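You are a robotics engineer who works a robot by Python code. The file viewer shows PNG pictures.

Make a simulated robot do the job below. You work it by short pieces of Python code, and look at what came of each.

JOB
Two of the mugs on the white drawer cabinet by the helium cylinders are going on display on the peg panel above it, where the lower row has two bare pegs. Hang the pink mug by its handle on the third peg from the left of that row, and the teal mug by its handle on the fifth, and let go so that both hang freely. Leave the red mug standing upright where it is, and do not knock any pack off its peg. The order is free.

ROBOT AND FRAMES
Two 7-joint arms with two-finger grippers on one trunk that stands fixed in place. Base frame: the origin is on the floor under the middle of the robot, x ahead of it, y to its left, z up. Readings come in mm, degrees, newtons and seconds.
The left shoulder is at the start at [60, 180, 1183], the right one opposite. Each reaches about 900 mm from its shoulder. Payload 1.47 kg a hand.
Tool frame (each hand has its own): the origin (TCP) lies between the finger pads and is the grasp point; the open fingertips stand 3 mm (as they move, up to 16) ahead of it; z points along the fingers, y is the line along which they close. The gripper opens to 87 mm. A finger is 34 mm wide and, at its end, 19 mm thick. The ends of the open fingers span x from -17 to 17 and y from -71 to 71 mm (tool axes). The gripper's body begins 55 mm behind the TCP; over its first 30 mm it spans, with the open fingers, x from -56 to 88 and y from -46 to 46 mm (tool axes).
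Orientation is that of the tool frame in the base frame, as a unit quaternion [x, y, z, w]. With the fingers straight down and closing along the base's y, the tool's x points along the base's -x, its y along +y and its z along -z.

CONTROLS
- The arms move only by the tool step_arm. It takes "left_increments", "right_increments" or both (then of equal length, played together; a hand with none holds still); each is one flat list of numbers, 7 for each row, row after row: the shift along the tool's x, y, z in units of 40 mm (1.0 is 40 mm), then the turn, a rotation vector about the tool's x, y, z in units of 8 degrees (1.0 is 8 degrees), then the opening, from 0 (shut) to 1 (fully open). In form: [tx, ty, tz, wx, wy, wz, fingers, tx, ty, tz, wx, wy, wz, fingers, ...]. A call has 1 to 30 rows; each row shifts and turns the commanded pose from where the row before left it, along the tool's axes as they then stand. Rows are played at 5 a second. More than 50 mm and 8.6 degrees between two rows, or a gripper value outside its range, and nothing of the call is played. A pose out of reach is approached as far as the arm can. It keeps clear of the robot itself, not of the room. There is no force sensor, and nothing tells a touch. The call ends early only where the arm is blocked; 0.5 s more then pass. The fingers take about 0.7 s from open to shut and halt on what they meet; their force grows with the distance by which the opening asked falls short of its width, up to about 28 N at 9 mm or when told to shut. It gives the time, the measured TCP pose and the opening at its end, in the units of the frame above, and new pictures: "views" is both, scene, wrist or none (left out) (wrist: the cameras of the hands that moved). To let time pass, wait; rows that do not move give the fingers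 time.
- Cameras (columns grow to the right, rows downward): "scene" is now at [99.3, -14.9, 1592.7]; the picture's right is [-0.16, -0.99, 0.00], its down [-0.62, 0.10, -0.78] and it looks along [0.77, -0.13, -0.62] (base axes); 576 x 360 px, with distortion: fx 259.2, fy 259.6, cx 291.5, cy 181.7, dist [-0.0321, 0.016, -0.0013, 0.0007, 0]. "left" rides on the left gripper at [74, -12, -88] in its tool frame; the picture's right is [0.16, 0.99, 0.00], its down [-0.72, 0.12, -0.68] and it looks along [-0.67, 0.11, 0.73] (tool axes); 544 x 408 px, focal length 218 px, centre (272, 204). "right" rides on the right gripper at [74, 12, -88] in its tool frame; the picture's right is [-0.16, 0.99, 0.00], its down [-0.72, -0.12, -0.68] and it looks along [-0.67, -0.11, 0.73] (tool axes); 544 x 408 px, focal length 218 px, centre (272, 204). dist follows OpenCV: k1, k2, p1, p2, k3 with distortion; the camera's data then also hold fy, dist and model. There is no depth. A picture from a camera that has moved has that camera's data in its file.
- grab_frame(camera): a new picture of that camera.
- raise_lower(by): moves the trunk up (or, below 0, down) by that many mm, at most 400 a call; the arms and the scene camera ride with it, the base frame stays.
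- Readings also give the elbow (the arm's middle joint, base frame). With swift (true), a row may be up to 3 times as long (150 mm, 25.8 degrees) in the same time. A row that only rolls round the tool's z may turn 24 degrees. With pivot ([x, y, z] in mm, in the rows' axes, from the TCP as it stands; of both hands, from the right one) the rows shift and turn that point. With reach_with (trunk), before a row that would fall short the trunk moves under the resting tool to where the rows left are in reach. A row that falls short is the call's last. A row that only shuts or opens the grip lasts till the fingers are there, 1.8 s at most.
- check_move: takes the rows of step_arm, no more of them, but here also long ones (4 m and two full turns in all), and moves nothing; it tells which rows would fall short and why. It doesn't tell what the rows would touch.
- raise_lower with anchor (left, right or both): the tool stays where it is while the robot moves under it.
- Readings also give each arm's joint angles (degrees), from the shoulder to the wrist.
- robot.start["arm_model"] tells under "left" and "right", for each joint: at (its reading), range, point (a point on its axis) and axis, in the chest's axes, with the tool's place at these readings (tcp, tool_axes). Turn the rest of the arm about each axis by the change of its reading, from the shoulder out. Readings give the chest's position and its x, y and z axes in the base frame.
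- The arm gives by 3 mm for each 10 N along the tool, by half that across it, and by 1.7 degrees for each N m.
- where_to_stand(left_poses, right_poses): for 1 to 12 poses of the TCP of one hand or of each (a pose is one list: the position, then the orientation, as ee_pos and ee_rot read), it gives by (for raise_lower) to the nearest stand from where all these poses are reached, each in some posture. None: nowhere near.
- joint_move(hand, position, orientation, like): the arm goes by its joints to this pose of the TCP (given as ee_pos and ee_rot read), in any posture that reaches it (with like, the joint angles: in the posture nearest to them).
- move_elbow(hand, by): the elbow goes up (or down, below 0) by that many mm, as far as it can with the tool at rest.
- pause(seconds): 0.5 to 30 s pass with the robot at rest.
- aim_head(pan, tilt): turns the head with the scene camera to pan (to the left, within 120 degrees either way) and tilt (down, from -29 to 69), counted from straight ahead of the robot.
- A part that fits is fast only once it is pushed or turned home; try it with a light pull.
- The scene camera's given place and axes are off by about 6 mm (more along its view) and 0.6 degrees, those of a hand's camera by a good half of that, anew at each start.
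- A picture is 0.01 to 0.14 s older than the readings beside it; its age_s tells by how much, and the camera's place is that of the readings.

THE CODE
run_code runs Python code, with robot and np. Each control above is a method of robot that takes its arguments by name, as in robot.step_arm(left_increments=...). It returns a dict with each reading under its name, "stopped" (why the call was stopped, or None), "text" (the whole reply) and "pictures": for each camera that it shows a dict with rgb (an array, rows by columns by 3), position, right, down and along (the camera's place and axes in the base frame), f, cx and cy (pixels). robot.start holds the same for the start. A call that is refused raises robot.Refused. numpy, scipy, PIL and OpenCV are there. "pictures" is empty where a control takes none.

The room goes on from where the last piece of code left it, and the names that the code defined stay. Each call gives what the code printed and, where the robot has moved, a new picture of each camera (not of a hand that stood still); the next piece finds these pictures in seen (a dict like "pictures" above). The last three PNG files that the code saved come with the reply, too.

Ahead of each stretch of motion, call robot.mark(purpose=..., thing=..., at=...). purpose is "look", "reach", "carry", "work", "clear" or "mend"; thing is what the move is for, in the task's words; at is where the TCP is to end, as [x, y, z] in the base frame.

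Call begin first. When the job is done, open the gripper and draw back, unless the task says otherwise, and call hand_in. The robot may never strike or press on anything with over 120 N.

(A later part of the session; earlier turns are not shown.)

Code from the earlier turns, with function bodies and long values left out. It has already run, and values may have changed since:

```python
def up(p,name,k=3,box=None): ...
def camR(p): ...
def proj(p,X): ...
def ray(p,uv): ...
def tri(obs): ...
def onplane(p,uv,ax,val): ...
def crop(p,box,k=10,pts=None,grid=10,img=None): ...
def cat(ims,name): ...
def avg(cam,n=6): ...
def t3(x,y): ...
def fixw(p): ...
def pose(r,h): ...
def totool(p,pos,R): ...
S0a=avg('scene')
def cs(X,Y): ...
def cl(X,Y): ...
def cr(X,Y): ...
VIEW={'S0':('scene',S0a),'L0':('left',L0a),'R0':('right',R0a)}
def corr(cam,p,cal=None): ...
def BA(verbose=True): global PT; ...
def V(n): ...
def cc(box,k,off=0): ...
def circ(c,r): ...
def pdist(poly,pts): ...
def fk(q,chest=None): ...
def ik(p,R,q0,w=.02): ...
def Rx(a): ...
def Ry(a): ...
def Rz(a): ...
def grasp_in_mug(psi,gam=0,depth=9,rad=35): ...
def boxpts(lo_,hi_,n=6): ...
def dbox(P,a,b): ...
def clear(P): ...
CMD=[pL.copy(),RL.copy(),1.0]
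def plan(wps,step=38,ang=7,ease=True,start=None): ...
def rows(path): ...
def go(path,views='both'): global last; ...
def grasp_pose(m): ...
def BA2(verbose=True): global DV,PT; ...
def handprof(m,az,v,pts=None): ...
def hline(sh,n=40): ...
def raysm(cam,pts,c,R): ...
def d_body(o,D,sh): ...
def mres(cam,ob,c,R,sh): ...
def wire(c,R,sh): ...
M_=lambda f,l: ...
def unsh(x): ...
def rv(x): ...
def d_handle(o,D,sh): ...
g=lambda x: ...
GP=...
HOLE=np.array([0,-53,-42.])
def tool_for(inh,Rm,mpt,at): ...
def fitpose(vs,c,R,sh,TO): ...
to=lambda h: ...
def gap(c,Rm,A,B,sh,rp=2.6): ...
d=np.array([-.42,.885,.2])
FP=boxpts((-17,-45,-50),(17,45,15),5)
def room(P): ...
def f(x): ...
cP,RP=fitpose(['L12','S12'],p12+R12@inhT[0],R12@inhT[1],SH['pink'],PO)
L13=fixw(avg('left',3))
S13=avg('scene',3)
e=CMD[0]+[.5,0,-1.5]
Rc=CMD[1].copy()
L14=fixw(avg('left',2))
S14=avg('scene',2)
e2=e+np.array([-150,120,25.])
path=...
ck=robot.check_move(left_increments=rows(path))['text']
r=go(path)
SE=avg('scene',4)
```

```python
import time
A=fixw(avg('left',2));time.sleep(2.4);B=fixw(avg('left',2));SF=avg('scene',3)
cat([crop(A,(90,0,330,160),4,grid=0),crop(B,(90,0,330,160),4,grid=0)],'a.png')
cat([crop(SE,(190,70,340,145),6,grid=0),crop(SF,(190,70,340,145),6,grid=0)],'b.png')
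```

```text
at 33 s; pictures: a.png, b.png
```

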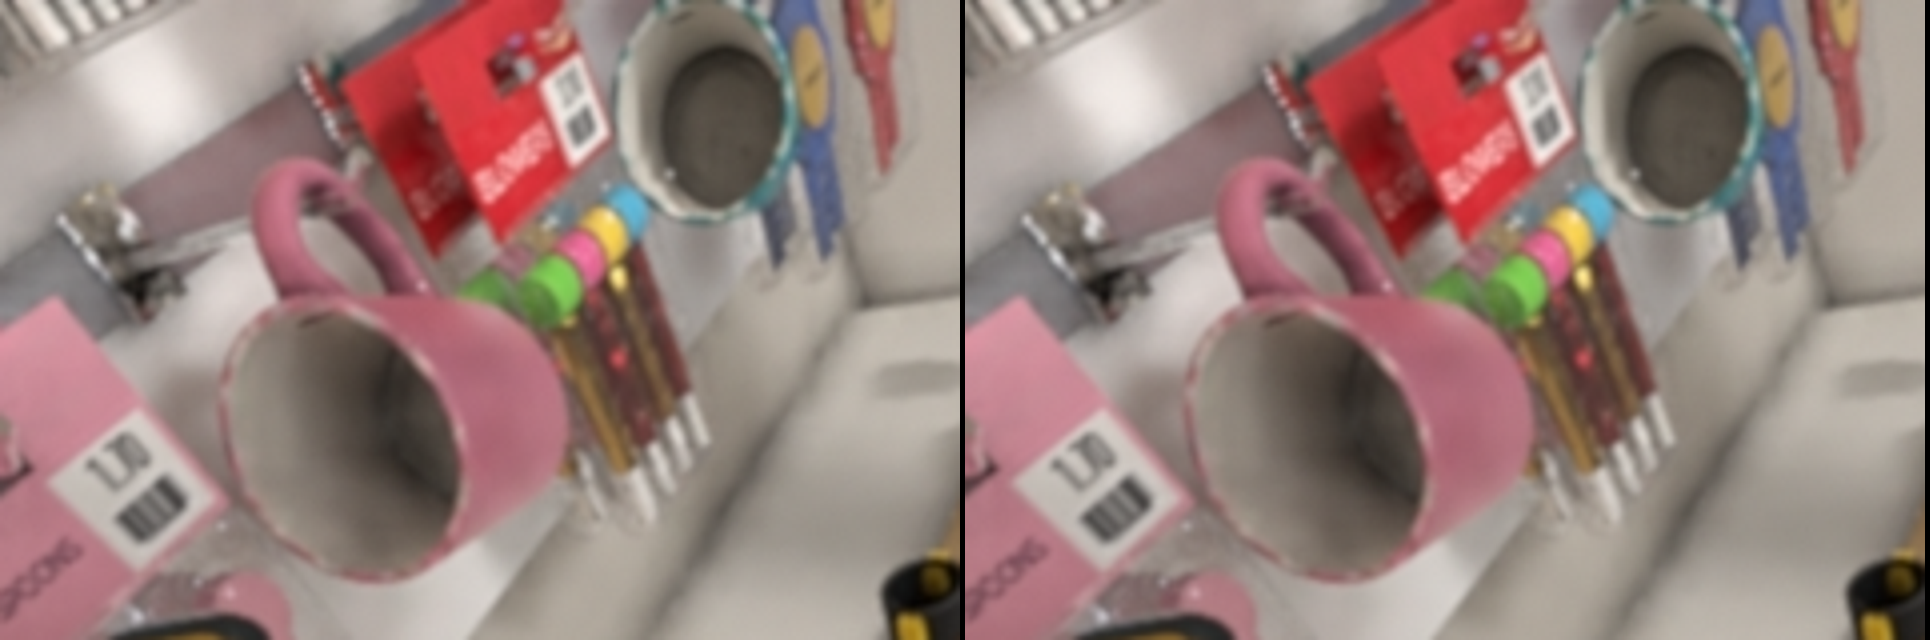

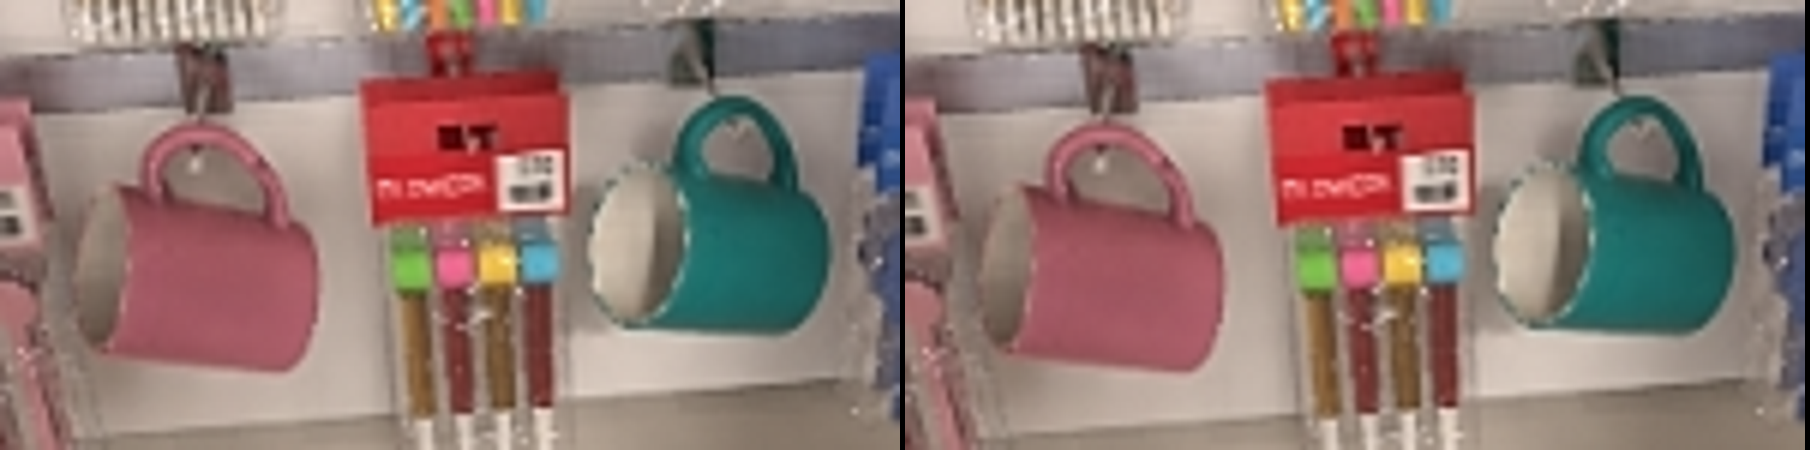

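Request:
hand_in()

```text
Handed in.
```

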